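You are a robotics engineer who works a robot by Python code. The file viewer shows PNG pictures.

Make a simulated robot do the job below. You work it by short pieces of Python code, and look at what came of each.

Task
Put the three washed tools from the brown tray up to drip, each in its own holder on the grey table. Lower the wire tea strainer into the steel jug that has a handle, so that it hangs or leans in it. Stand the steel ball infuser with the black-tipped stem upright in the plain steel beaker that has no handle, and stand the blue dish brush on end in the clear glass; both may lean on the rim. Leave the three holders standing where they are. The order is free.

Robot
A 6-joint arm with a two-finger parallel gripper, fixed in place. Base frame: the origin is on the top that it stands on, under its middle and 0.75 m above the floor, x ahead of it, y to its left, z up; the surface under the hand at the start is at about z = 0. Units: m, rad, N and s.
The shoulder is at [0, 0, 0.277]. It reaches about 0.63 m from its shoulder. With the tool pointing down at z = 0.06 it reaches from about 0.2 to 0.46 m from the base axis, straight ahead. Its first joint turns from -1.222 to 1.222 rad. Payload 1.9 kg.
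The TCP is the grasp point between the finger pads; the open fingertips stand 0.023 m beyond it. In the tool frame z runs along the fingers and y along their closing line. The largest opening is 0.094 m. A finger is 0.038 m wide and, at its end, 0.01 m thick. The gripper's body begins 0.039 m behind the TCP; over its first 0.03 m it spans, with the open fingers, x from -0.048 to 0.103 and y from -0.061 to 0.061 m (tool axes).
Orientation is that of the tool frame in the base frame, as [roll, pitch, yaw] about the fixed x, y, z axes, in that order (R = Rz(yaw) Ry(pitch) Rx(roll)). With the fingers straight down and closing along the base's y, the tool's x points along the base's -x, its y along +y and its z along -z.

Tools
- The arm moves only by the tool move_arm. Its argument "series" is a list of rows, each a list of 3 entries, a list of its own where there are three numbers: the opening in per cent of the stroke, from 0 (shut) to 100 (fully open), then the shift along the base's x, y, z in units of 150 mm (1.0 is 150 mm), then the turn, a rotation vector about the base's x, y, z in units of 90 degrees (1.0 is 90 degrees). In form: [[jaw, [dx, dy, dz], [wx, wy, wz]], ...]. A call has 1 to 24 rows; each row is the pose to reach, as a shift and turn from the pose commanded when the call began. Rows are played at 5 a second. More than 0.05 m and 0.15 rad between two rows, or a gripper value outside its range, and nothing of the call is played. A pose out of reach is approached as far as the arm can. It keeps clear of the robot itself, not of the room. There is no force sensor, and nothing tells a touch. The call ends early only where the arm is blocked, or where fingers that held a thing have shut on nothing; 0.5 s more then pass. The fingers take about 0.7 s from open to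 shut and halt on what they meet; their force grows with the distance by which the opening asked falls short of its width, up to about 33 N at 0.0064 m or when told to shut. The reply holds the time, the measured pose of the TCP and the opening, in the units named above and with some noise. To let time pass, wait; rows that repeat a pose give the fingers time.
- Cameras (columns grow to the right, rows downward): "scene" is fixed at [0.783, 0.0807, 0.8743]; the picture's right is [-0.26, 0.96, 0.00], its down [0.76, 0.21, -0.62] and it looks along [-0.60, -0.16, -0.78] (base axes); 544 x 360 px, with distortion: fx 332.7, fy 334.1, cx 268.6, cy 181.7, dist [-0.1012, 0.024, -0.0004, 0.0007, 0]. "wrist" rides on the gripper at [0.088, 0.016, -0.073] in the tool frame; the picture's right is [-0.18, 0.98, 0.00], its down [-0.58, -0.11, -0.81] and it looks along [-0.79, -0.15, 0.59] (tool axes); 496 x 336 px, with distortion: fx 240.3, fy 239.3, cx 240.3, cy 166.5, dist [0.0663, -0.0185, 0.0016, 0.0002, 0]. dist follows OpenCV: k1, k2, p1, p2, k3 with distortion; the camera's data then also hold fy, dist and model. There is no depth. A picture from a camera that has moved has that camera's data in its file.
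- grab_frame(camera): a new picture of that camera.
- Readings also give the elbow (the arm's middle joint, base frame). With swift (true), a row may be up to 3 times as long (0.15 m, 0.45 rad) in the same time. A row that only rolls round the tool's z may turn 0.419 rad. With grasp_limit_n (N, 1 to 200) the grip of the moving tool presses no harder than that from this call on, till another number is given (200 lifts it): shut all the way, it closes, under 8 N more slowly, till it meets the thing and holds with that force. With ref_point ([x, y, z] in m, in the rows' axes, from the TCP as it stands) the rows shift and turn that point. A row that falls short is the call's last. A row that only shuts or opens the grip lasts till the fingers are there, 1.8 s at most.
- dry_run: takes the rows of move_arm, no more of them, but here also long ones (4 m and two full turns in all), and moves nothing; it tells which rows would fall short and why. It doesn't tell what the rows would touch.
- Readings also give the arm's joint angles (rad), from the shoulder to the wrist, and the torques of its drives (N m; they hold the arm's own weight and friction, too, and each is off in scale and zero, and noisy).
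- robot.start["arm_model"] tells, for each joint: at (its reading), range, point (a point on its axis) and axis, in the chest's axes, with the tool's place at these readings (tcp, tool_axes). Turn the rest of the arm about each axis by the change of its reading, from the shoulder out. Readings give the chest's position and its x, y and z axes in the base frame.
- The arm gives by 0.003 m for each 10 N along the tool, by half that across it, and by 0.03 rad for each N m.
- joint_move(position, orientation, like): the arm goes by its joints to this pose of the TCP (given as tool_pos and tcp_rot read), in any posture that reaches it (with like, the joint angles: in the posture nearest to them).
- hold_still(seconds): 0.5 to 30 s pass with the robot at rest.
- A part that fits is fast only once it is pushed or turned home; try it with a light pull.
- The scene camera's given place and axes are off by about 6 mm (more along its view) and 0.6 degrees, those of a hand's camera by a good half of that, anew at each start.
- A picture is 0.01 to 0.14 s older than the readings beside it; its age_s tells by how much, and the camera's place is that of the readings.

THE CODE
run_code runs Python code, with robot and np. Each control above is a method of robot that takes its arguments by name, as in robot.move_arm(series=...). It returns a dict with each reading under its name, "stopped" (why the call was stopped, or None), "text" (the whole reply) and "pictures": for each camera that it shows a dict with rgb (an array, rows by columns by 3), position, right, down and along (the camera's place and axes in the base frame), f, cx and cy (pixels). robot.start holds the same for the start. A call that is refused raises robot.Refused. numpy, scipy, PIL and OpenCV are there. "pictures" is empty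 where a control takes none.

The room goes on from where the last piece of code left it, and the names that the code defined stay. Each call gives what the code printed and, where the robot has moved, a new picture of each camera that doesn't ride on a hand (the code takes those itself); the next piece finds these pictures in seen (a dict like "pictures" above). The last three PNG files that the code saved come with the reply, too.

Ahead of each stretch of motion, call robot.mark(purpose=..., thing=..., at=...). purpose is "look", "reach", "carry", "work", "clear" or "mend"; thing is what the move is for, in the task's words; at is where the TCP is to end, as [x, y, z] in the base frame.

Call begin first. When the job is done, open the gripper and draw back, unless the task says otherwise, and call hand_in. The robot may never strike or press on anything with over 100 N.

Request:
begin()

```text
The code runs in /workdir/runs/start0.
time_s: 0.0
tool_pos: [0.2509, 0.0835, 0.3824]
tcp_rot: [-3.14, 0.0, 3.141]
grip_width: 0.0943
joint angles: [-0.319, 0.141, 0.0, 1.443, -0.604, 1.888, -0.284]
joint torques: [-0.14, -5.33, -0.61, -4.04, 0.09, 0.09, 0.0]
elbow: [0.0572, 0.0205, 0.5274]
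chest position: [0.0001, -0.0006, 0.2769]
chest axes: [[1.0, 0.0, 0.0], [0.0, 1.0, 0.0], [0.0, 0.0, 1.0]]
at 0 s; pictures: scene
```

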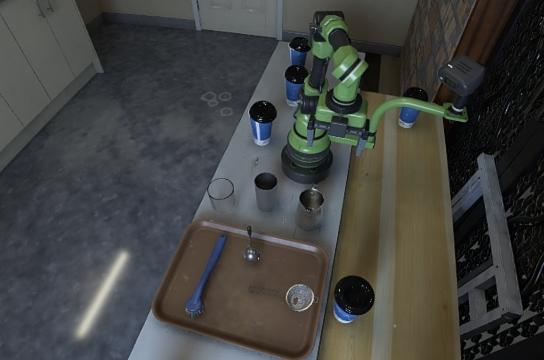

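```python
import cv2, json
from PIL import Image
print({k:(v if k!='pictures' else None) for k,v in robot.start.items()})
s=robot.grab_frame(camera='scene'); w=robot.grab_frame(camera='wrist')
S0=s['pictures']['scene']; W0=w['pictures']['wrist']
print({k:v for k,v in S0.items() if k!='rgb'}); print({k:v for k,v in W0.items() if k!='rgb'})
def save(p,name,box=None,k=3):
    im=p['rgb'] if isinstance(p,dict) else p
    if box: im=im[box[1]:box[3],box[0]:box[2]]
    Image.fromarray(np.asarray(im).astype(np.uint8)).resize((im.shape[1]*k,im.shape[0]*k),Image.BICUBIC).save(name)
save(S0,'s.png',(140,150,390,360),5); save(W0,'w.png',None,3); save(S0,'sf.png',None,3)
```

```text
{'stopped': None, 'text': 'time_s: 0.0\ntool_pos: [0.2509, 0.0835, 0.3824]\ntcp_rot: [-3.14, 0.0, 3.141]\ngrip_width: 0.0943\njoint angles: [-0.319, 0.141, 0.0, 1.443, -0.604, 1.888, -0.284]\njoint torques: [-0.14, -5.33, -0.61, -4.04, 0.09, 0.09, 0.0]\nelbow: [0.0572, 0.0205, 0.5274]\nchest position: [0.0001, -0.0006, 0.2769]\nchest axes: [[1.0, 0.0, 0.0], [0.0, 1.0, 0.0], [0.0, 0.0, 1.0]]', 'time_s': 0.0, 'tool_pos': [0.2509, 0.0835, 0.3824], 'tcp_rot': [-3.14, 0.0, 3.141], 'grip_width': 0.0943, 'joint angles': [-0.319, 0.141, 0.0, 1.443, -0.604, 1.888, -0.284], 'joint torques': [-0.14, -5.33, -0.61, -4.04, 0.09, 0.09, 0.0], 'elbow': [0.0572, 0.0205, 0.5274], 'chest position': [0.0001, -0.0006, 0.2769], 'chest axes': [[1.0, 0.0, 0.0], [0.0, 1.0, 0.0], [0.0, 0.0, 1.0]], 'pictures': None, 'arm_model': {'at': [-0.31974, 0.14207, 0.0, 1.44409, -0.60423, 1.8888, -0.28501], 'range': [[-1.18682, 1.18682], [-1.46608, 2.05949], [0.0, 0.0], [0.03491, 2.56563], [-2.86234, 2.86234], [-2.86234, 2.86234], [-3.00197, 3.00197]], 'point': [[0.0, 0.0, -0.107], [0.0, 0.0, 0.0], [0.0104, 0.0034, 0.0765], [0.0575, 0.019,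 0.2516], [0.1193, 0.0395, 0.2749], [0.25, 0.0828, 0.2728], [0.25, 0.0828, 0.2128]], 'axis': [[0.0, 0.0, -1.0], [-0.3144, 0.9493, 0.0], [0.0, 0.0, 0.0], [-0.3144, 0.9493, 0.0], [0.9492, 0.3143, -0.0153], [0.2436, 0.8314, -0.4995], [0.0002, 0.0007, -1.0]], 'slides': [False, False, False, False, False, False, False], 'tcp': [0.25, 0.0829, 0.1058], 'tool_axes': [[-1.0, -0.0001, -0.0002], [-0.0001, 1.0, 0.0007], [0.0002, 0.0007, -1.0]]}}
{'position': array([0.783 , 0.0807, 0.8743]), 'right': array([-0.2622,  0.965 ,  0.    ]), 'down': array([ 0.7572,  0.2057, -0.6199]), 'along': array([-0.5983, -0.1625, -0.7846]), 'f': 332.7, 'cx': 268.6, 'cy': 181.7, 'fy': 334.1, 'dist': array([-0.1012,  0.024 , -0.0004,  0.0007,  0.    ]), 'model': 'radial', 'age_s': 0.052}
{'position': array([0.1636, 0.0997, 0.4557]), 'right': array([1.831e-01, 9.831e-01, 7.000e-04]), 'down': array([ 0.5807, -0.1087,  0.8068]), 'along': array([ 0.7933, -0.1474, -0.5907]), 'f': 240.3, 'cx': 240.3, 'cy': 166.5, 'fy': 239.3, 'dist': array([ 0.0663, -0.0185,  0.0016,  0.0002,  0.    ]), 'model': 'radial', 'age_s': 0.05}
at 0 s; pictures: s.png, w.png, sf.png
```

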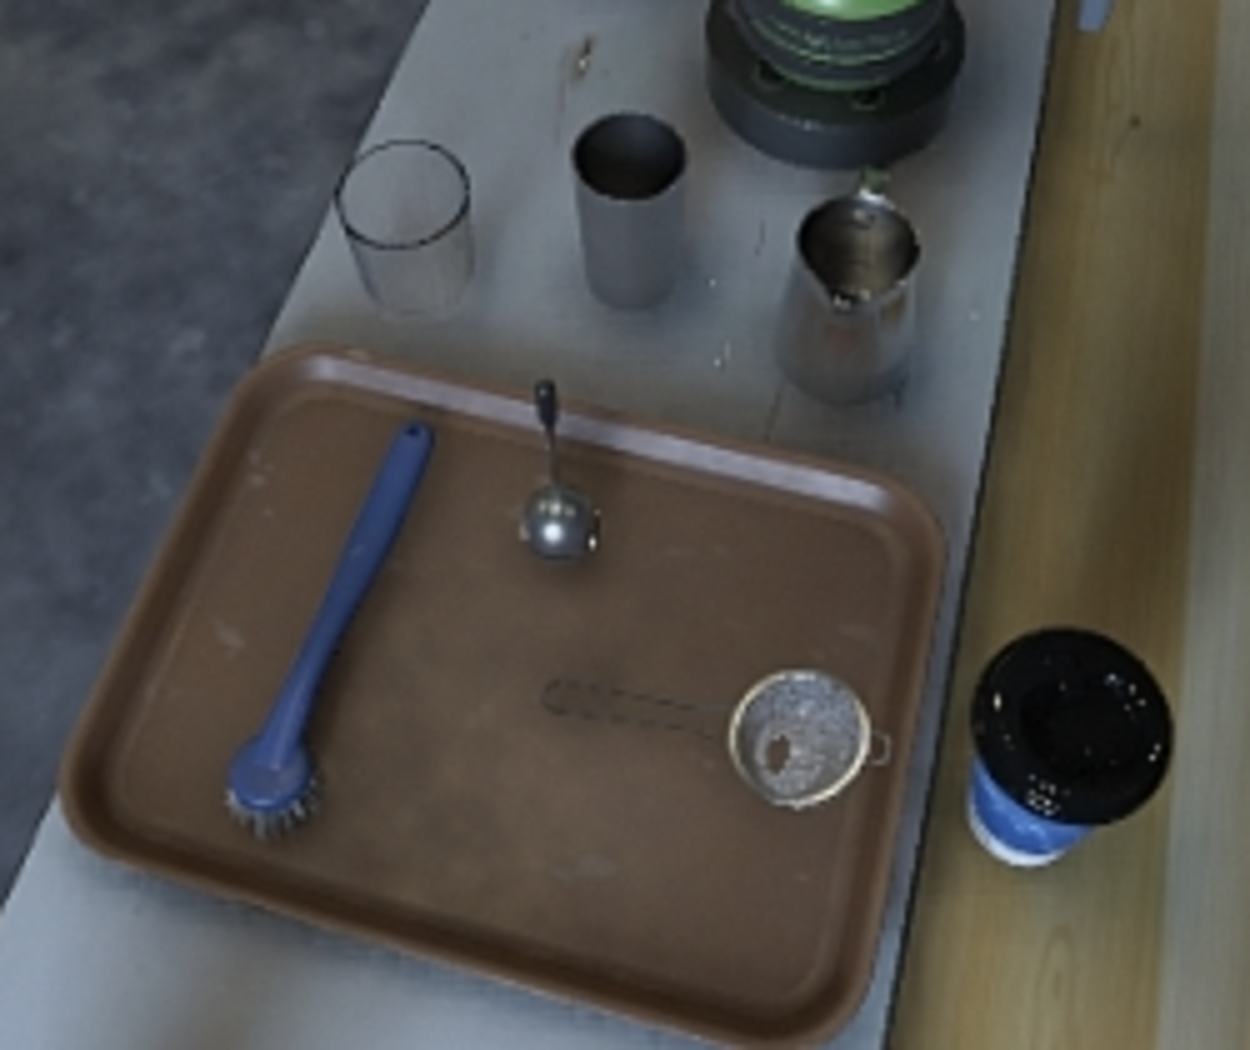

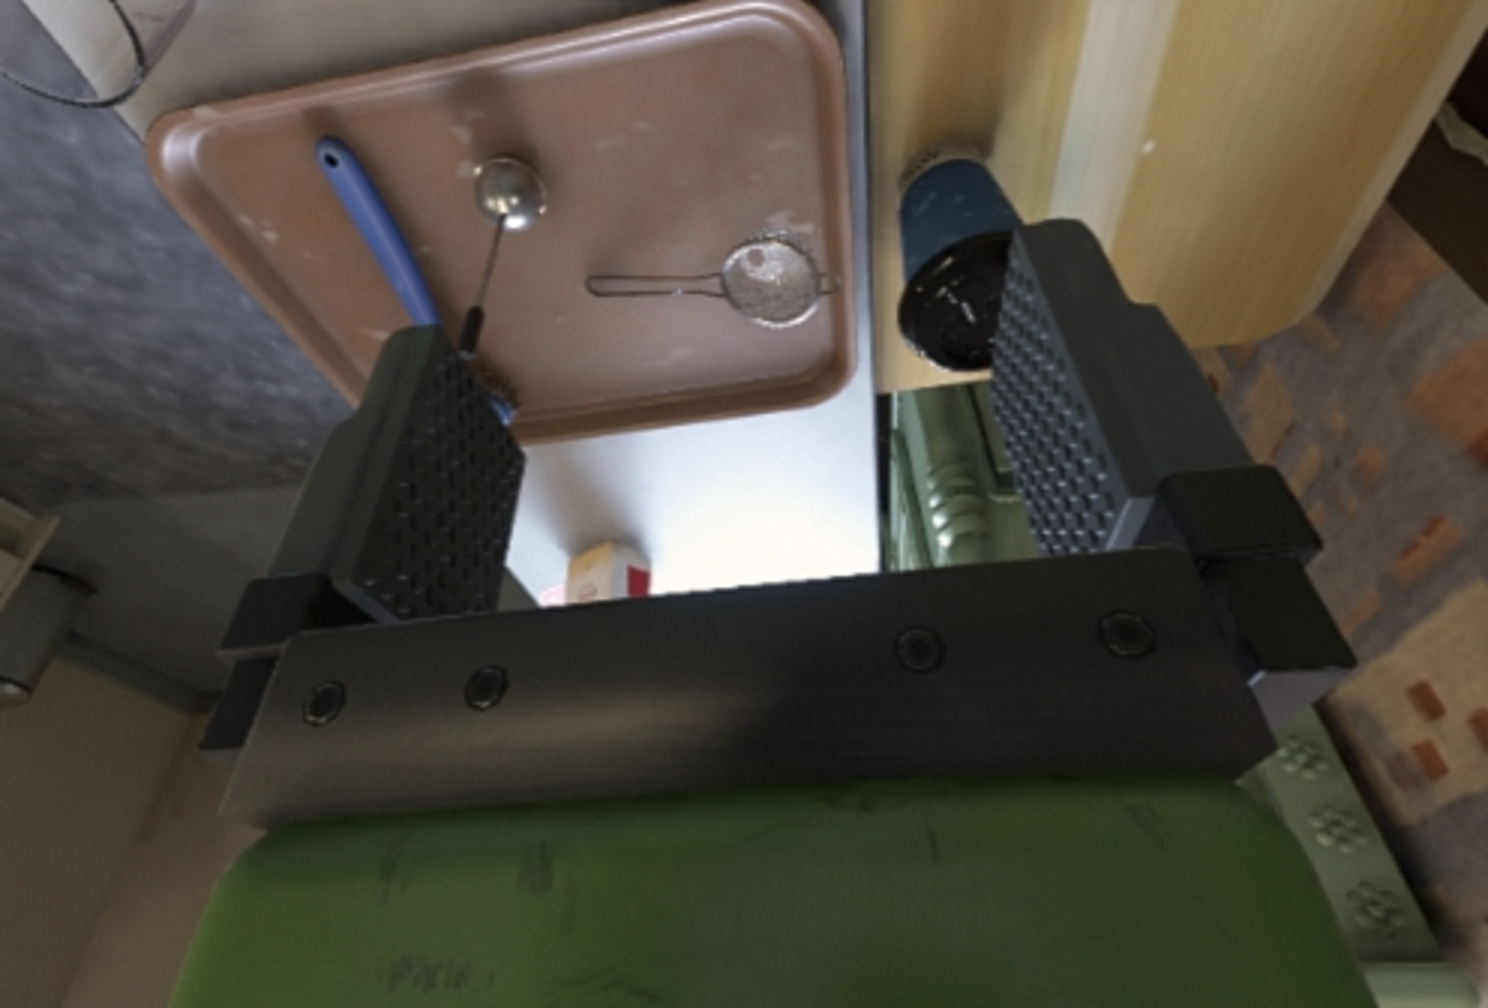

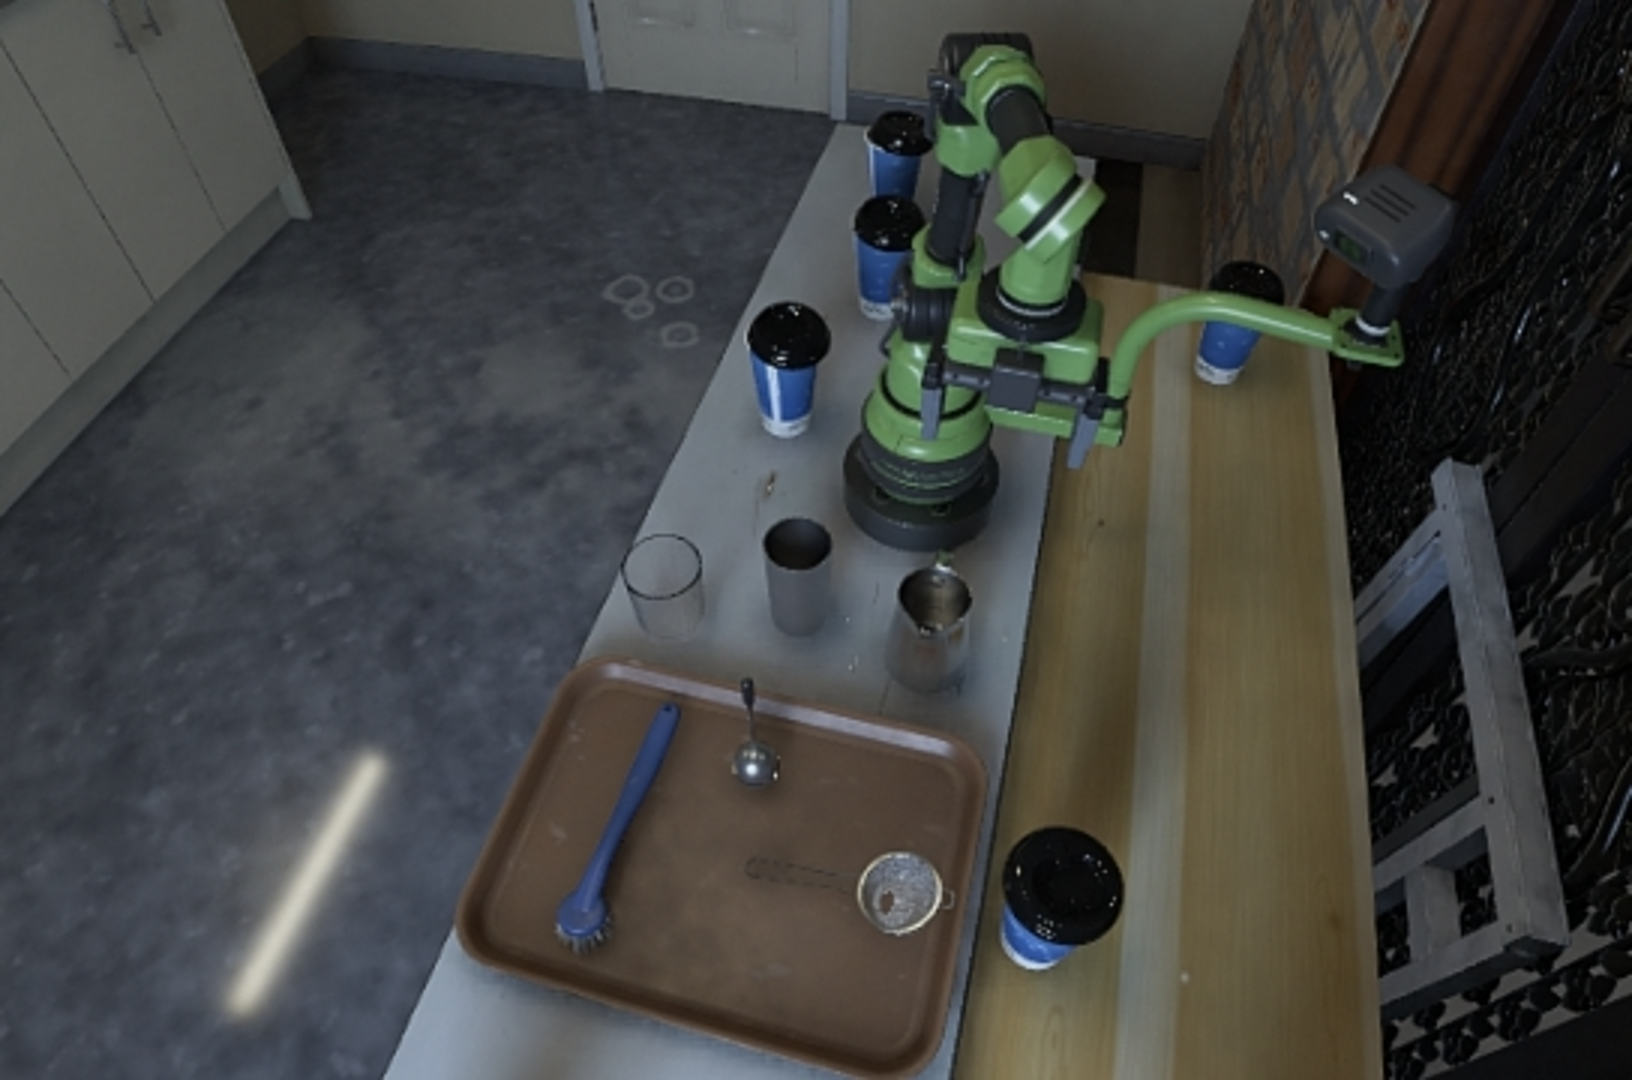

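```python
from scipy.spatial.transform import Rotation as Rot
def grab(cam,n=6):
    ps=[robot.grab_frame(camera=cam)['pictures'][cam] for _ in range(n)]
    p=dict(ps[-1]); p['rgb']=np.mean([q['rgb'].astype(float) for q in ps],0).round().astype(np.uint8)
    for k in ['position','right','down','along']: p[k]=np.mean([q[k] for q in ps],0)
    return p
def Kof(p): return np.array([[p['f'],0,p['cx']],[0,p['fy'],p['cy']],[0,0,1]])
def Rof(p):
    M=np.array([p['right'],p['down'],p['along']]).T
    u,_,vt=np.linalg.svd(M); return u@vt
def ray(p,uv):
    n=cv2.undistortPoints(np.array([[uv]],float),Kof(p),np.array(p['dist']))[0,0]
    d=Rof(p)@np.array([n[0],n[1],1]); return d/np.linalg.norm(d)
def onz(p,uv,z):
    d=ray(p,uv); o=np.array(p['position']); return o+d*(z-o[2])/d[2]
def proj(p,X):
    X=np.atleast_2d(np.array(X,float)); c=(X-p['position'])@Rof(p)
    return cv2.projectPoints(c,np.zeros(3),np.zeros(3),Kof(p),np.array(p['dist']))[0][:,0]
def tri(*obs):
    A=np.zeros((3,3));b=np.zeros(3)
    for p,uv in obs:
        d=ray(p,uv);M=np.eye(3)-np.outer(d,d);A+=M;b+=M@p['position']
    X=np.linalg.solve(A,b)
    return X,[np.round(proj(p,X)[0]-uv,1) for p,uv in obs]
def U(x,y,box=(0,0),k=3): return ((x+.5)/k-.5+box[0],(y+.5)/k-.5+box[1])
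np.set_printoptions(precision=4,suppress=True,linewidth=150)
S0=grab('scene',10);W0=grab('wrist',10)
B=(140,150)
for n,a,b in [('ball',(558,522),(510,193)),('tip',(545,384),(466,356)),('brushhole',(416,432),(330,159)),('str end',(543,695),(587,285)),('str centre',(801,738),(770,281)),('str hook',(889,749),(841,282)),('stain',(228,634),(258,226)),('stain2',(590,866),(675,356))]:
    print(n,tri((S0,U(*a,B,5)),(W0,U(*b))))
save(S0,'a.png',(195,160,335,240),10); save(S0,'b.png',(270,0,500,200),6); save(W0,'c.png',(90,30,300,150),7)
```

```text
ball (array([ 0.3936, -0.0775,  0.0229]), [array([-0.6, -0.4]), array([ 1.2, -0.1])])
tip (array([ 0.3939, -0.0763,  0.1731]), [array([-0.3, -0.3]), array([ 0.7, -0.1])])
brushhole (array([ 0.3575, -0.1764,  0.018 ]), [array([-0.9, -0.8]), array([ 2.1, -0.1])])
str end (array([ 0.4838, -0.0601,  0.0015]), [array([-0.9, -0.5]), array([ 1.2, -0.2])])
str centre (array([0.482 , 0.0783, 0.0324]), [array([-1.3, -0.4]), array([ 1.6, -0.2])])
str hook (array([0.4814, 0.1242, 0.0461]), [array([-0.6, -0.1]), array([ 0.7, -0.1])])
stain (array([ 0.4512, -0.2997, -0.0858]), [array([-7.2, -8.4]), array([16.5,  0.2])])
stain2 (array([ 0.5639, -0.011 ,  0.0024]), [array([-1.2, -0.6]), array([ 1.3, -0.2])])
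at 0 s; pictures: a.png, b.png, c.png
```

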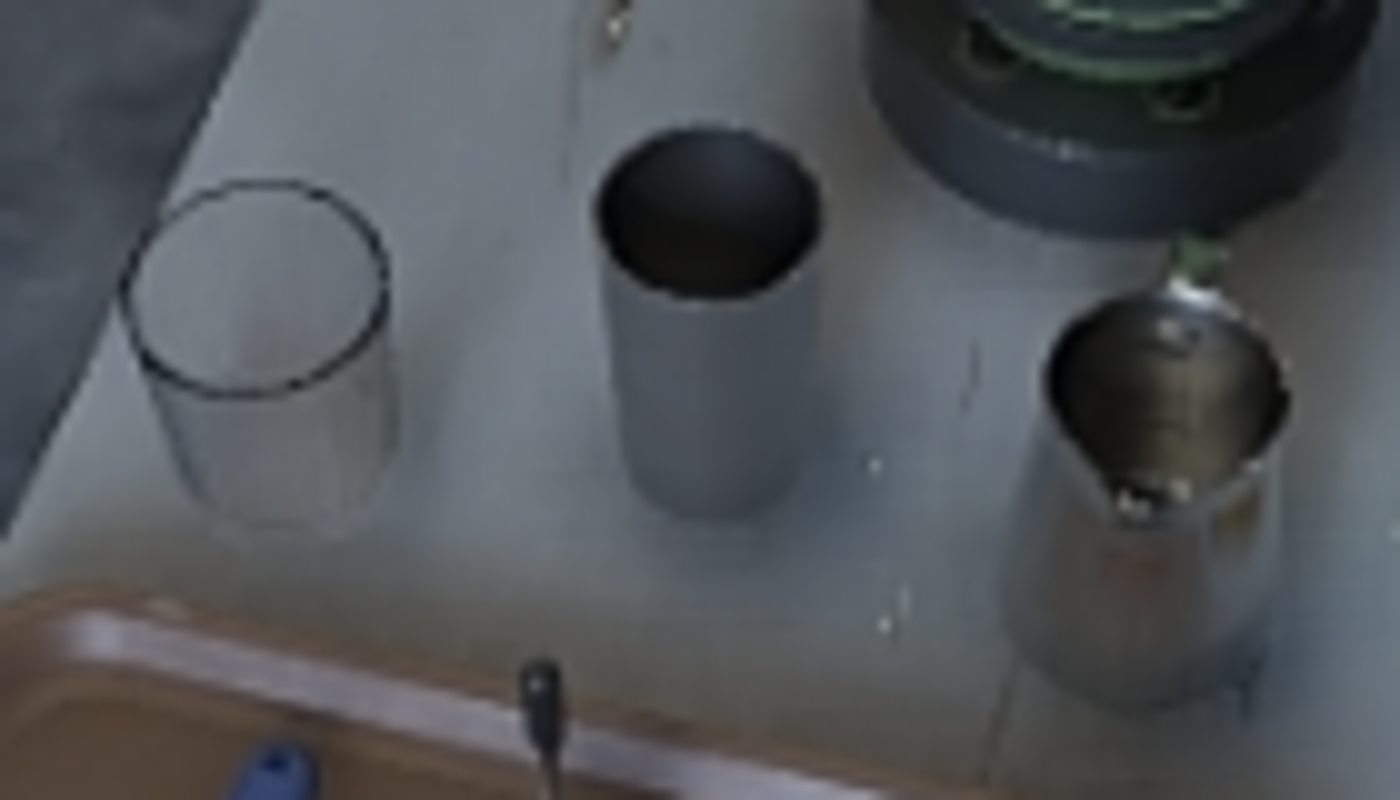

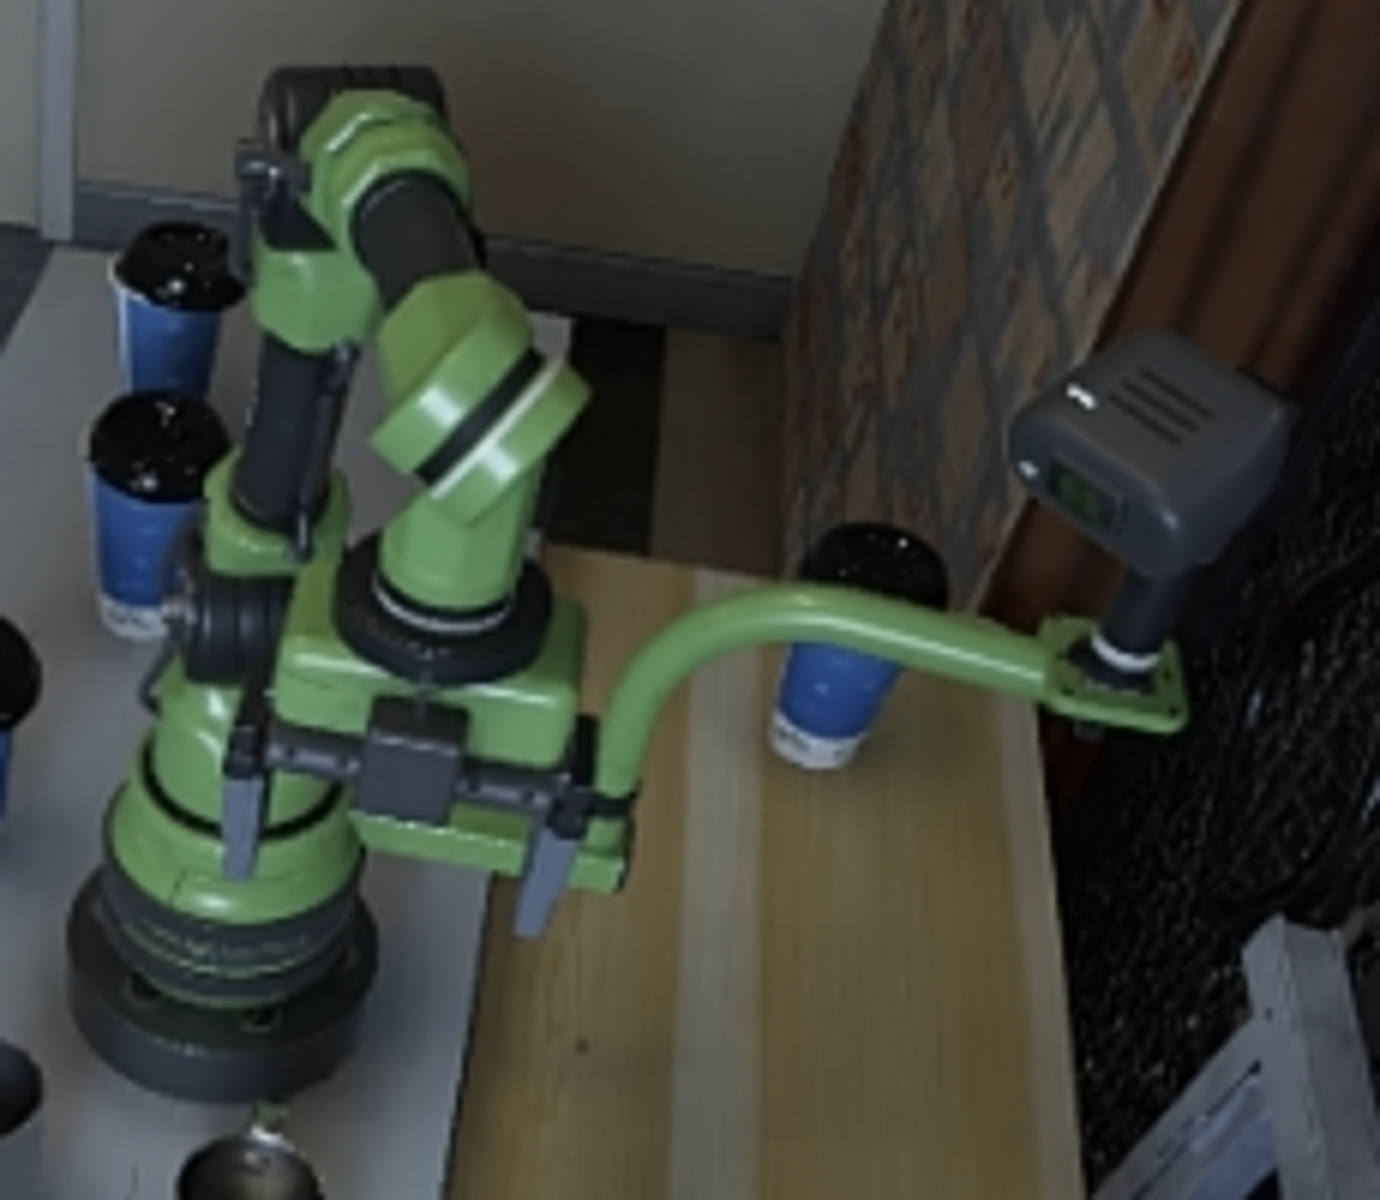

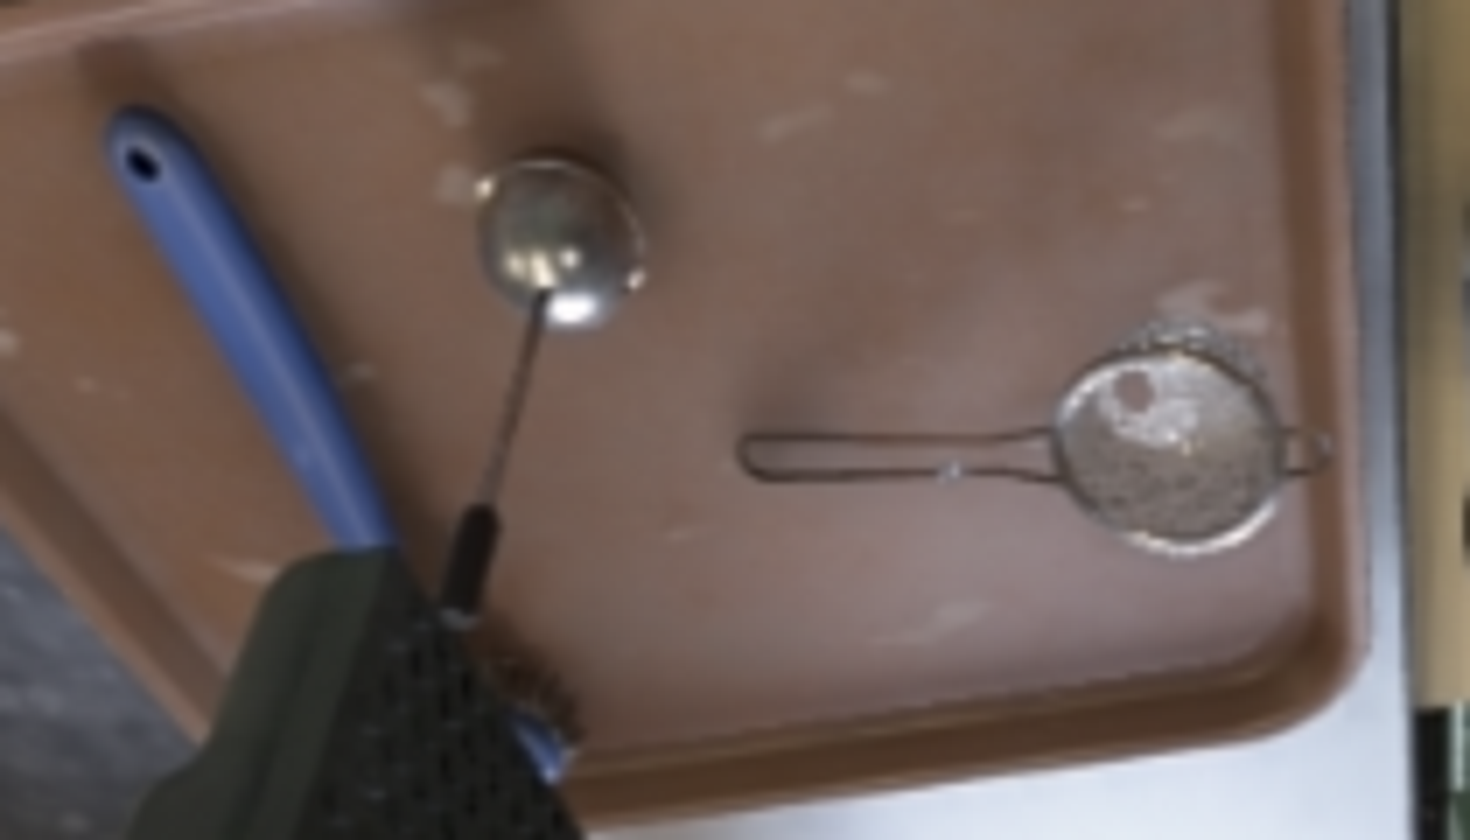

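```python
from scipy.optimize import least_squares
Ba=(195,160)
def circ(p,pts,z):
    P=np.array([onz(p,q,z)[:2] for q in pts])
    r=least_squares(lambda c:np.linalg.norm(P-c[:2],axis=1)-c[2],[*P.mean(0),.03]); return r.x
rims={'beaker':[(597,212),(822,210),(715,125),(708,300),(630,152),(790,152),(630,275),(790,270)],
'glass':[(123,297),(388,280),(270,183),(245,396),(170,215),(360,220),(155,368),(345,358)],
'jug':[(1047,370),(1290,395),(1170,290),(1085,312),(1255,325),(1258,465)]}
bases={'beaker':[(715,520),(632,478),(795,478),(665,508),(765,507)],'glass':[(290,545),(400,455),(200,505),(360,520),(240,537)],'jug':[(1135,710),(1005,610),(1268,630),(1050,682),(1220,688)]}
for n in rims:
    print(n,'base',circ(S0,[U(*q,Ba,10) for q in bases[n]],0))
    for z in [.08,.09,.1,.11,.12,.13,.14]: print('  ',z,circ(S0,[U(*q,Ba,10) for q in rims[n]],z))
print('robot base',circ(S0,[U(*q,B,5) for q in [(708,75),(740,130),(790,160),(840,168),(900,155),(945,120)]],0))
# glass rim in wrist
for z in [.08,.09,.1,.11,.12]: print(z,circ(W0,[U(*q) for q in [(0,72),(40,95),(85,103),(125,95),(143,65),(138,25),(125,0)]],z))
save(W0,'c.png',(0,0,100,60),10); save(S0,'a.png',(170,220,270,330),10); save(S0,'b.png',(235,265,335,325),12)
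```

```text
beaker base [ 0.2051 -0.0851  0.0289]
   0.08 [ 0.1758 -0.0942  0.034 ]
   0.09 [ 0.1834 -0.092   0.0335]
   0.1 [ 0.1911 -0.0898  0.0331]
   0.11 [ 0.1987 -0.0876  0.0327]
   0.12 [ 0.2064 -0.0854  0.0323]
   0.13 [ 0.214  -0.0832  0.0318]
   0.14 [ 0.2217 -0.081   0.0314]
glass base [ 0.2445 -0.2131  0.034 ]
   0.08 [ 0.2398 -0.2182  0.0397]
   0.09 [ 0.2466 -0.2144  0.0392]
   0.1 [ 0.2535 -0.2107  0.0387]
   0.11 [ 0.2603 -0.2069  0.0382]
   0.12 [ 0.2672 -0.2031  0.0377]
   0.13 [ 0.274  -0.1994  0.0372]
   0.14 [ 0.2808 -0.1956  0.0367]
jug base [0.2248 0.0554 0.0415]
   0.08 [0.2043 0.0535 0.0359]
   0.09 [0.2116 0.0538 0.0355]
   0.1 [0.2189 0.0542 0.035 ]
   0.11 [0.2262 0.0545 0.0346]
   0.12 [0.2335 0.0549 0.0341]
   0.13 [0.2408 0.0552 0.0337]
   0.14 [0.248  0.0555 0.0332]
robot base [0.0035 0.005  0.0872]
0.08 [ 0.2408 -0.2286  0.046 ]
0.09 [ 0.2388 -0.2198  0.0447]
0.1 [ 0.2367 -0.2111  0.0435]
0.11 [ 0.2347 -0.2024  0.0423]
0.12 [ 0.2326 -0.1936  0.0411]
at 0 s; pictures: c.png, a.png, b.png
```

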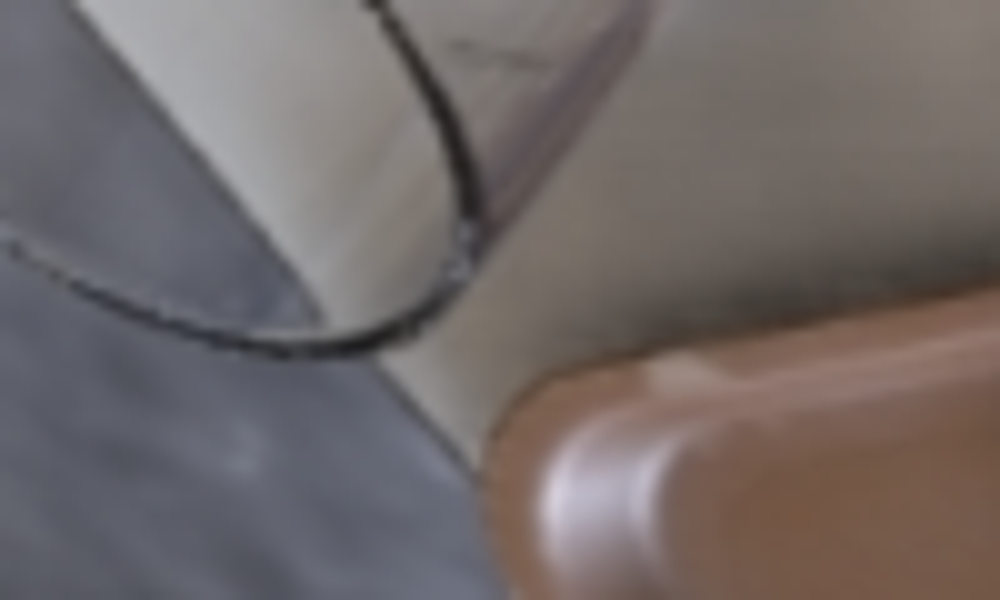

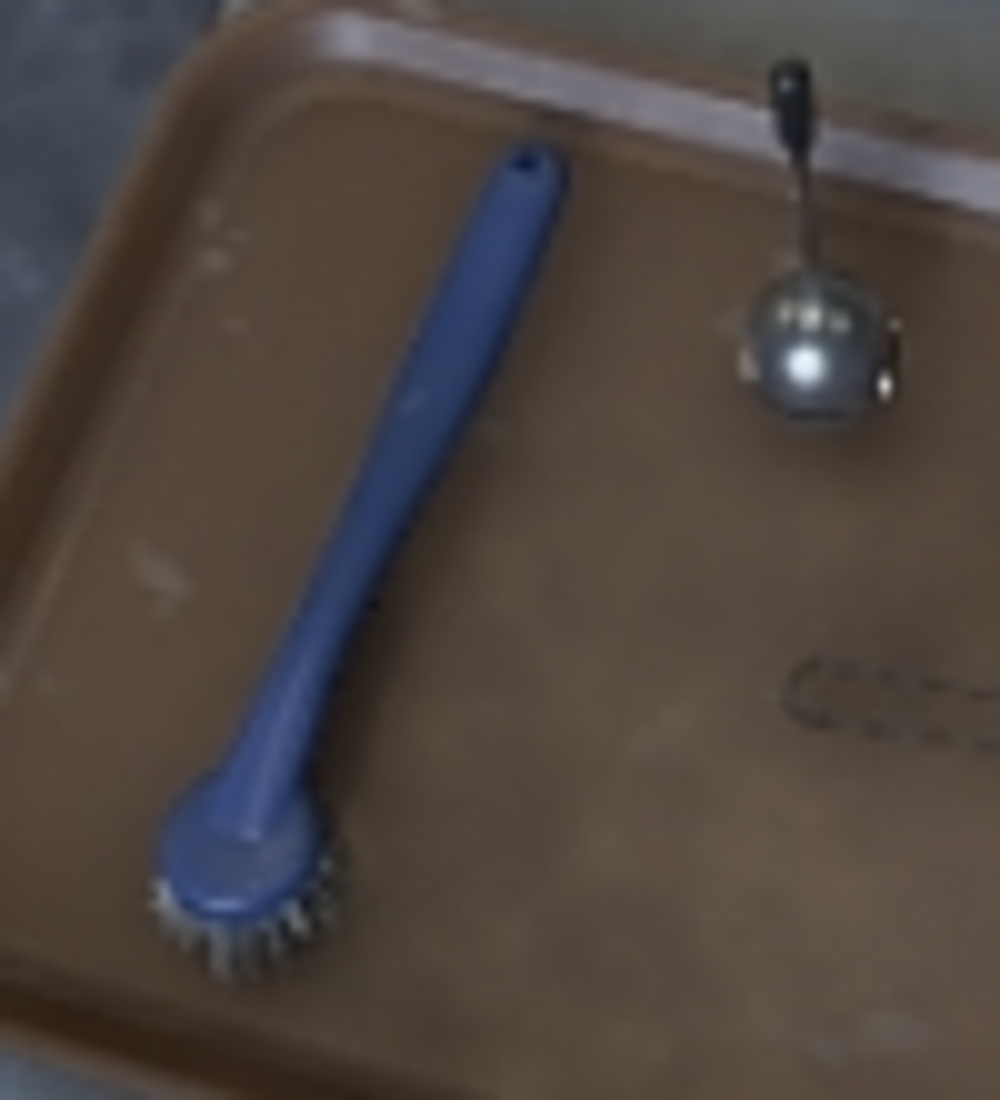

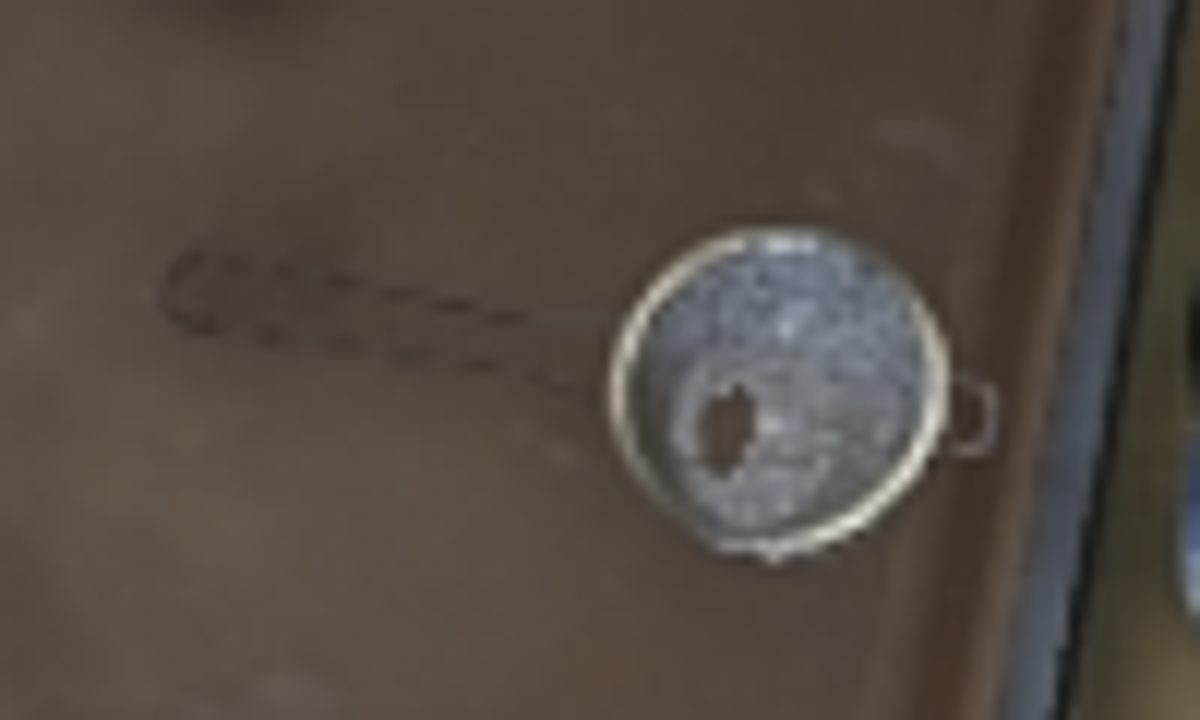

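```python
from scipy.spatial.transform import Slerp
from scipy.ndimage import gaussian_filter1d
RD=Rot.from_matrix(np.diag([-1.,1,-1]))
def Rz(d): return Rot.from_euler('z',d,degrees=True)
def Ry(d): return Rot.from_euler('y',d,degrees=True)
def Rx(d): return Rot.from_euler('x',d,degrees=True)
cmd={'p':np.array([0.2505,0.0832,0.3826]),'R':RD,'j':100.}
def plan(wps,v=0.04,w=0.12,blend=0.25,start=None):
    st=start or cmd
    P=[st['p']]+[np.array(q[0],float) for q in wps];Rs=[st['R']]+[q[1] for q in wps];J=[st['j']]+[q[2] for q in wps]
    sp=[q[3] if len(q)>3 else 1 for q in wps]
    T=np.r_[0,np.cumsum([max(np.linalg.norm(P[i+1]-P[i])/v,(Rs[i+1]*Rs[i].inv()).magnitude()/w,1e-3)/sp[i] for i in range(len(wps))])]
    sig=0.7; dt=.02; pad=2*sig
    n=int(np.ceil(T[-1]+2*pad-1)); t=np.arange(-pad-3,T[-1]+pad+3,dt); tc=np.clip(t,0,T[-1])
    X=np.array([np.interp(tc,T,np.array(P)[:,i]) for i in range(3)]).T
    Q=Slerp(T,Rot.concatenate(Rs))(tc).as_quat()
    for i in range(1,len(Q)):
        if Q[i]@Q[i-1]<0: Q[i]*=-1
    X=gaussian_filter1d(X,sig/dt,axis=0,mode='nearest',truncate=2);Q=gaussian_filter1d(Q,sig/dt,axis=0,mode='nearest',truncate=2)
    ts=np.linspace(-pad+.5,T[-1]+pad-.5,n+1)[1:]; out=[]
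    for s in ts:
        i=np.argmin(abs(t-s)); out.append((X[i],Rot.from_quat(Q[i]),float(np.interp(s,T,J))))
    out[-1]=(P[-1],Rs[-1],float(J[-1]))
    return out
def rows(path): return [[float(j),((p-cmd['p'])/.15).tolist(),((R*cmd['R'].inv()).as_rotvec()/(np.pi/2)).tolist()] for p,R,j in path]
def play(path,**kw):
    global last
    for i in range(0,len(path),24):
        seg=path[i:i+24]
        last=robot.move_arm(series=rows(seg),**kw)
        if last['stopped']: print('STOPPED',last['text']); return last
        cmd.update(p=seg[-1][0].copy(),R=seg[-1][1],j=seg[-1][2])
    print(last['text']); print('err',np.array(last['tool_pos'])-cmd['p'],(Rot.from_euler('xyz',last['tcp_rot'])*cmd['R'].inv()).as_rotvec())
    return last
def jaw(j,**kw): return play([(cmd['p'],cmd['R'],j)],**kw)
path=plan([([0.385,-0.068,0.26],RD,50),([0.394,-0.077,0.215],RD,45,.7)])
print(len(path),robot.dry_run(series=rows(path))['text'])
robot.mark(purpose='reach',thing='steel ball infuser',at=[0.394,-0.077,0.16])
play(path)
S1=grab('scene');W1=grab('wrist'); save(W1,'w.png'); save(S1,'s.png',(140,110,390,360),4)
```

```text
10 every row is in reach
time_s: 2.5
tool_pos: [0.3926, -0.0764, 0.2148]
tcp_rot: [-3.138, -0.002, 3.141]
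grip_width: 0.0423
joint angles: [0.194, 0.813, 0.0, 1.145, -0.401, 1.401, -0.592]
joint torques: [0.1, -8.85, -0.45, -3.39, 0.15, 0.03, 0.04]
elbow: [0.1992, -0.0385, 0.4368]
joints allow a turn about the tool's z of: [3.491, -2.269]
chest position: [0.0001, -0.0006, 0.2769]
chest axes: [[1.0, 0.0, 0.0], [0.0, 1.0, 0.0], [0.0, 0.0, 1.0]]
err [-0.0014  0.0006 -0.0002] [-0.0036  0.002  -0.0006]
at 2 s; pictures: scene, w.png, s.png
```

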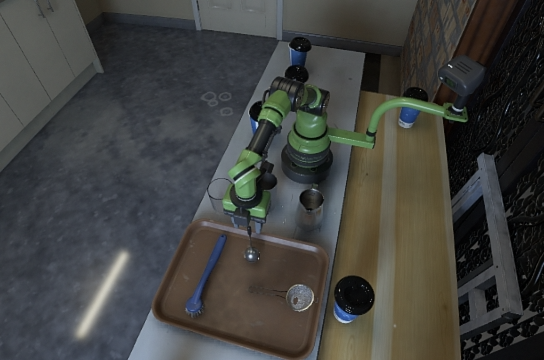

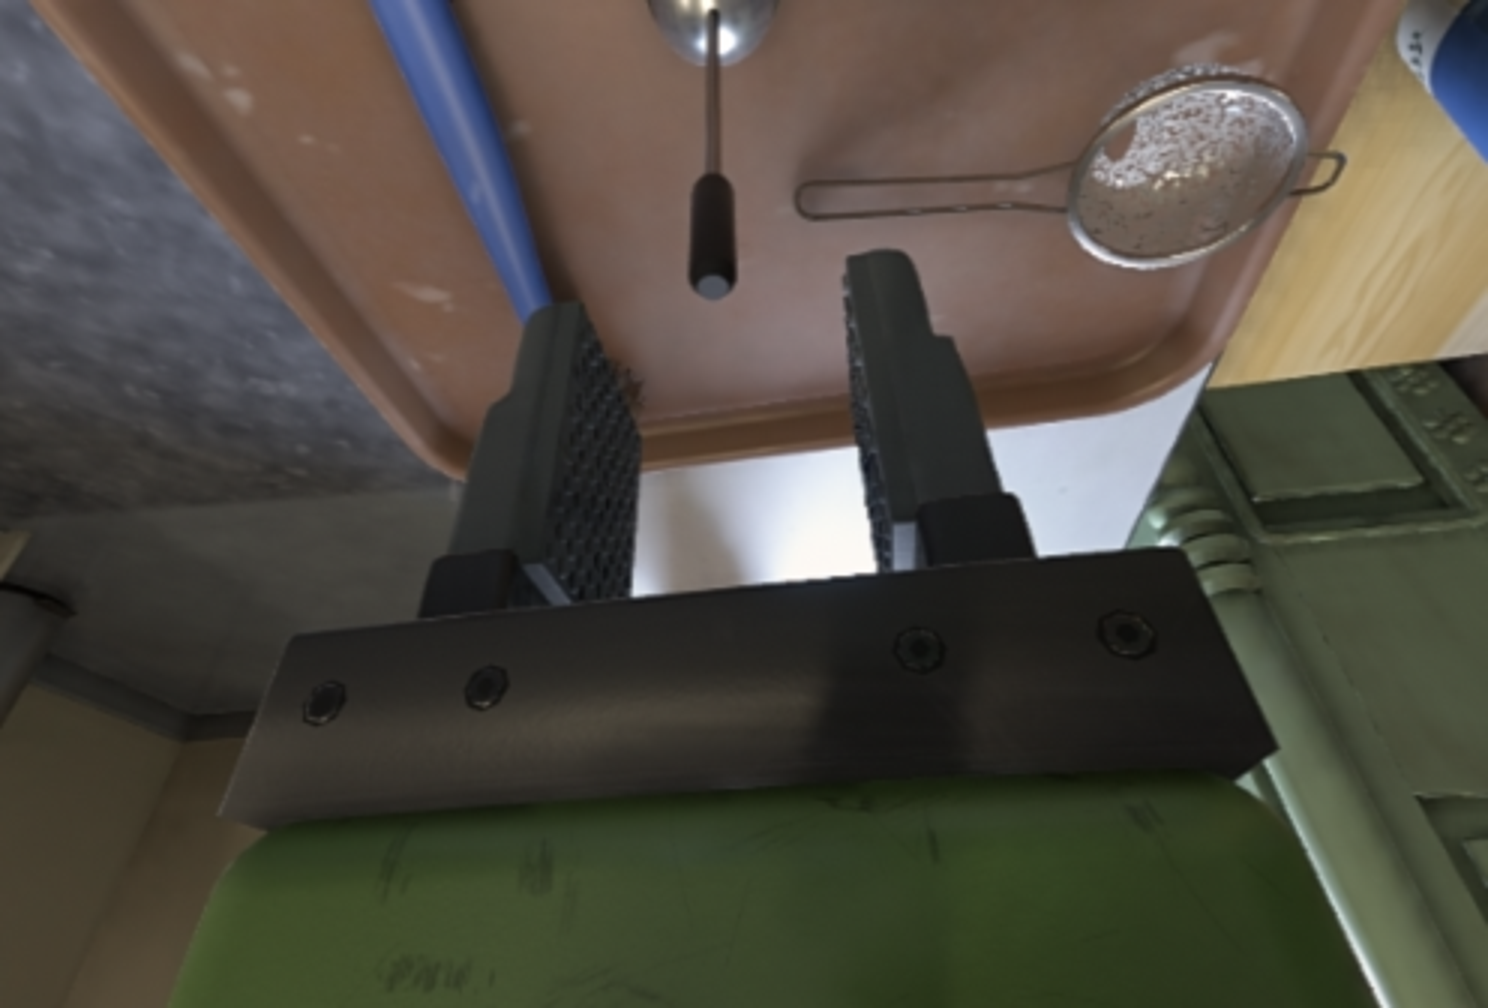

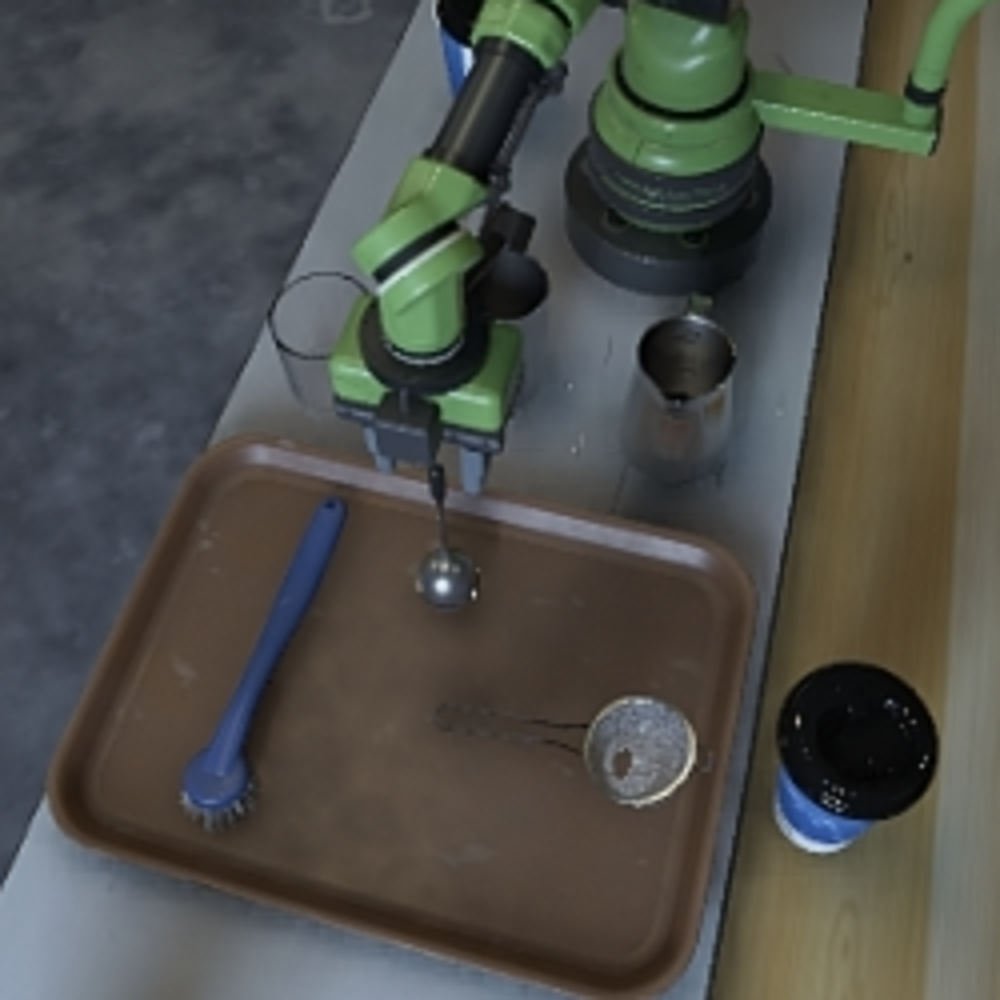

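```python
Bc=(90,30)
F={'tip':[(S0,U(790,68,(170,220),10)),(W0,U(459,617,Bc,7)),(W1,U(713,286))],
'tipbase':[(S0,U(798,150,(170,220),10)),(W0,U(484,515,Bc,7)),(W1,U(713,186))],
'stemfoot':[(W0,U(543,297,Bc,7)),(W1,U(713,14))],
'strend':[(S0,U(166,292,(235,265),12)),(W0,U(743,455,Bc,7)),(W1,U(798,200))],
'hook':[(S0,U(994,420,(235,265),12)),(W0,U(1331,450,Bc,7)),(W1,U(1339,172))],
'stain3':[(S0,U(215,258,(170,220),10)),(W0,U(270,236)),(W1,U(238,98))],
'stain4':[(S0,U(236,323,(170,220),10)),(W0,U(86,384,Bc,7)),(W1,U(308,139))],
'stain5':[(S0,U(492,428,(170,220),10)),(W0,U(360,372,Bc,7)),(W1,U(519,128))],
'brushspot':[(S0,U(412,400,(170,220),10)),(W0,U(305,462,Bc,7)),(W1,U(477,192))],
}
for n,o in F.items():
    print(n,tri(*o)); print('    wrist only',tri(*o[-2:]))
save(W1,'w.png',(255,10,455,100),8)
```

```text
tip (array([ 0.3932, -0.0769,  0.1715]), [array([-0.4, -0.2]), array([ 0.2, -0.5]), array([1.3, 0.9])])
    wrist only (array([ 0.3933, -0.0775,  0.1714]), [array([-0.2, -0.4]), array([0.3, 1.2])])
tipbase (array([ 0.3943, -0.0775,  0.1347]), [array([-0.8, -0.6]), array([ 1.1, -0.7]), array([1. , 1.1])])
    wrist only (array([ 0.3914, -0.0774,  0.1394]), [array([-0.2, -0.3]), array([0.4, 0.8])])
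stemfoot (array([ 0.3902, -0.0779,  0.0541]), [array([-0.2, -0.2]), array([0.3, 0.4])])
    wrist only (array([ 0.3902, -0.0779,  0.0541]), [array([-0.2, -0.2]), array([0.3, 0.4])])
strend (array([ 0.4839, -0.0598, -0.    ]), [array([-0.9, -0.5]), array([ 1. , -0.5]), array([0.3, 0.5])])
    wrist only (array([ 0.4792, -0.06  ,  0.0071]), [array([-0.1, -0.2]), array([0.1, 0.3])])
hook (array([0.4822, 0.1233, 0.0447]), [array([-1. ,  0.1]), array([ 0.5, -0.3]), array([ 2. , -0.3])])
    wrist only (array([0.4831, 0.1222, 0.0439]), [array([-0. , -0.1]), array([-0. ,  0.3])])
stain3 (array([ 0.4051, -0.2594,  0.0049]), [array([-0.8, -0.9]), array([ 1.3, -0.4]), array([1.1, 0.7])])
    wrist only (array([ 0.4013, -0.2552,  0.013 ]), [array([ 0.5, -0. ]), array([-0.9, -0.1])])
stain4 (array([ 0.4228, -0.2451,  0.0041]), [array([-0.7, -0.7]), array([ 1.3, -0.3]), array([0.4, 0.4])])
    wrist only (array([ 0.4179, -0.2398,  0.0138]), [array([0.5, 0.1]), array([-1. , -0.2])])
stain5 (array([ 0.4331, -0.163 ,  0.0028]), [array([-0.9, -0.7]), array([ 1.1, -0.4]), array([0.8, 0.6])])
    wrist only (array([ 0.428 , -0.1602,  0.0124]), [array([0., 0.]), array([-0.1, -0.1])])
brushspot (array([ 0.4419, -0.1793,  0.0295]), [array([-0.7, -0.7]), array([ 0.9, -0.9]), array([0.8, 1.5])])
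    wrist only (array([ 0.4313, -0.1708,  0.0474]), [array([-0.3, -0.2]), array([0.5, 0.4])])
at 2 s; pictures: w.png
```

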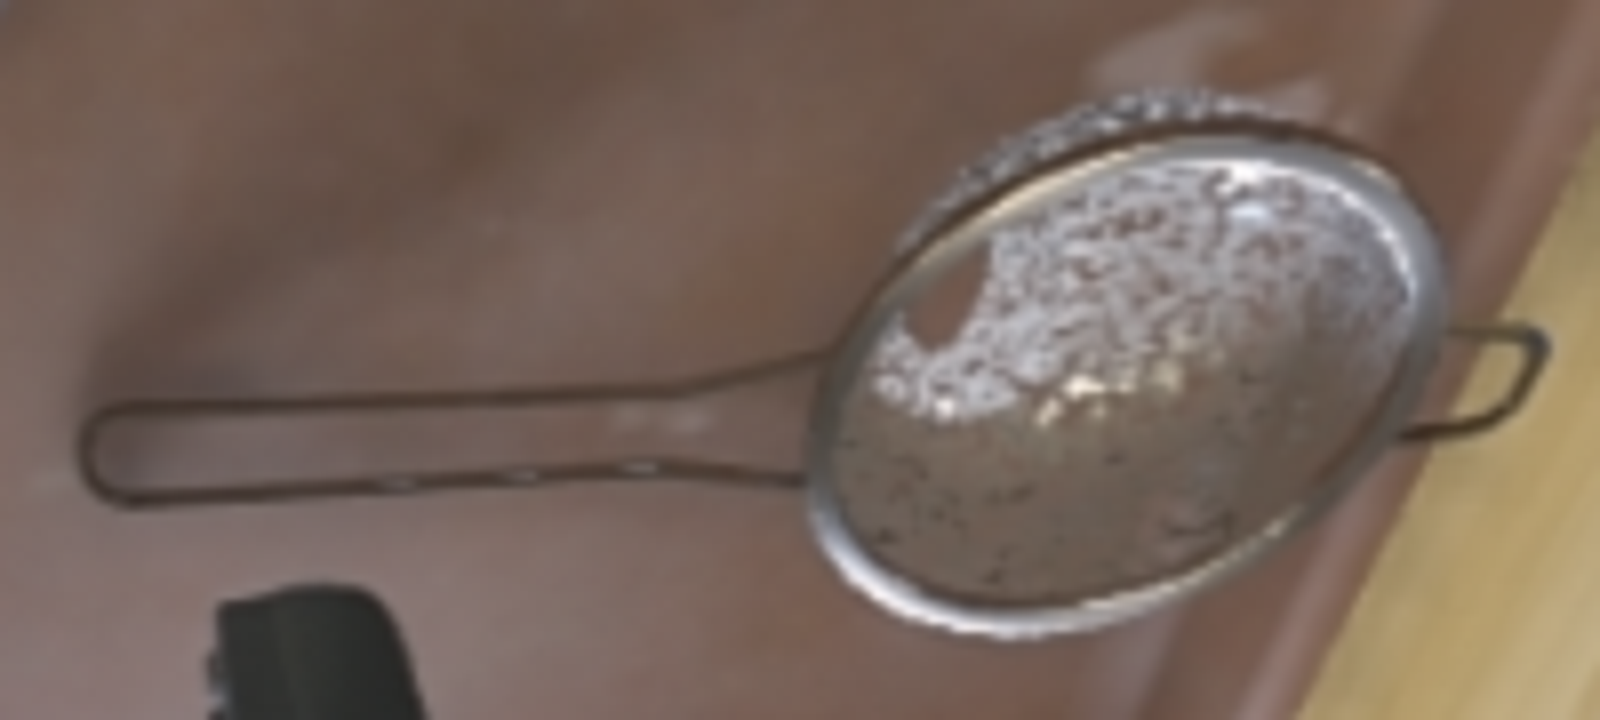

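```python
play(plan([([0.3942,-0.0775,0.163],RD,32,.6)]))
jaw(0,grasp_limit_n=15)
S2=grab('scene');W2=grab('wrist'); save(W2,'w.png'); save(S2,'s.png',(140,110,390,360),4)
```

```text
time_s: 3.9
tool_pos: [0.3933, -0.0771, 0.1646]
tcp_rot: [-3.138, 0.0, 3.141]
grip_width: 0.0312
joint angles: [0.195, 0.901, 0.0, 1.237, -0.325, 1.18, -0.517]
joint torques: [-0.14, -8.98, -0.57, -3.21, 0.13, 0.0, 0.06]
elbow: [0.2141, -0.0412, 0.418]
joints allow a turn about the tool's z of: [3.491, -2.443]
chest position: [0.0001, -0.0006, 0.2769]
chest axes: [[1.0, 0.0, 0.0], [0.0, 1.0, 0.0], [0.0, 0.0, 1.0]]
err [-0.0009  0.0004  0.0016] [-0.0036  0.     -0.0006]
time_s: 5.5
tool_pos: [0.3941, -0.0786, 0.1631]
tcp_rot: [-3.138, 0.0, 3.141]
grip_width: 0.0094
joint angles: [0.195, 0.899, 0.0, 1.236, -0.326, 1.182, -0.518]
joint torques: [0.1, -9.49, -0.58, -3.5, 0.12, 0.1, 0.02]
elbow: [0.2141, -0.0412, 0.418]
joints allow a turn about the tool's z of: [3.491, -2.443]
chest position: [0.0001, -0.0006, 0.2769]
chest axes: [[1.0, 0.0, 0.0], [0.0, 1.0, 0.0], [0.0, 0.0, 1.0]]
err [-0.0001 -0.0011  0.0001] [-0.0036  0.     -0.0006]
at 6 s; pictures: scene, w.png, s.png
```

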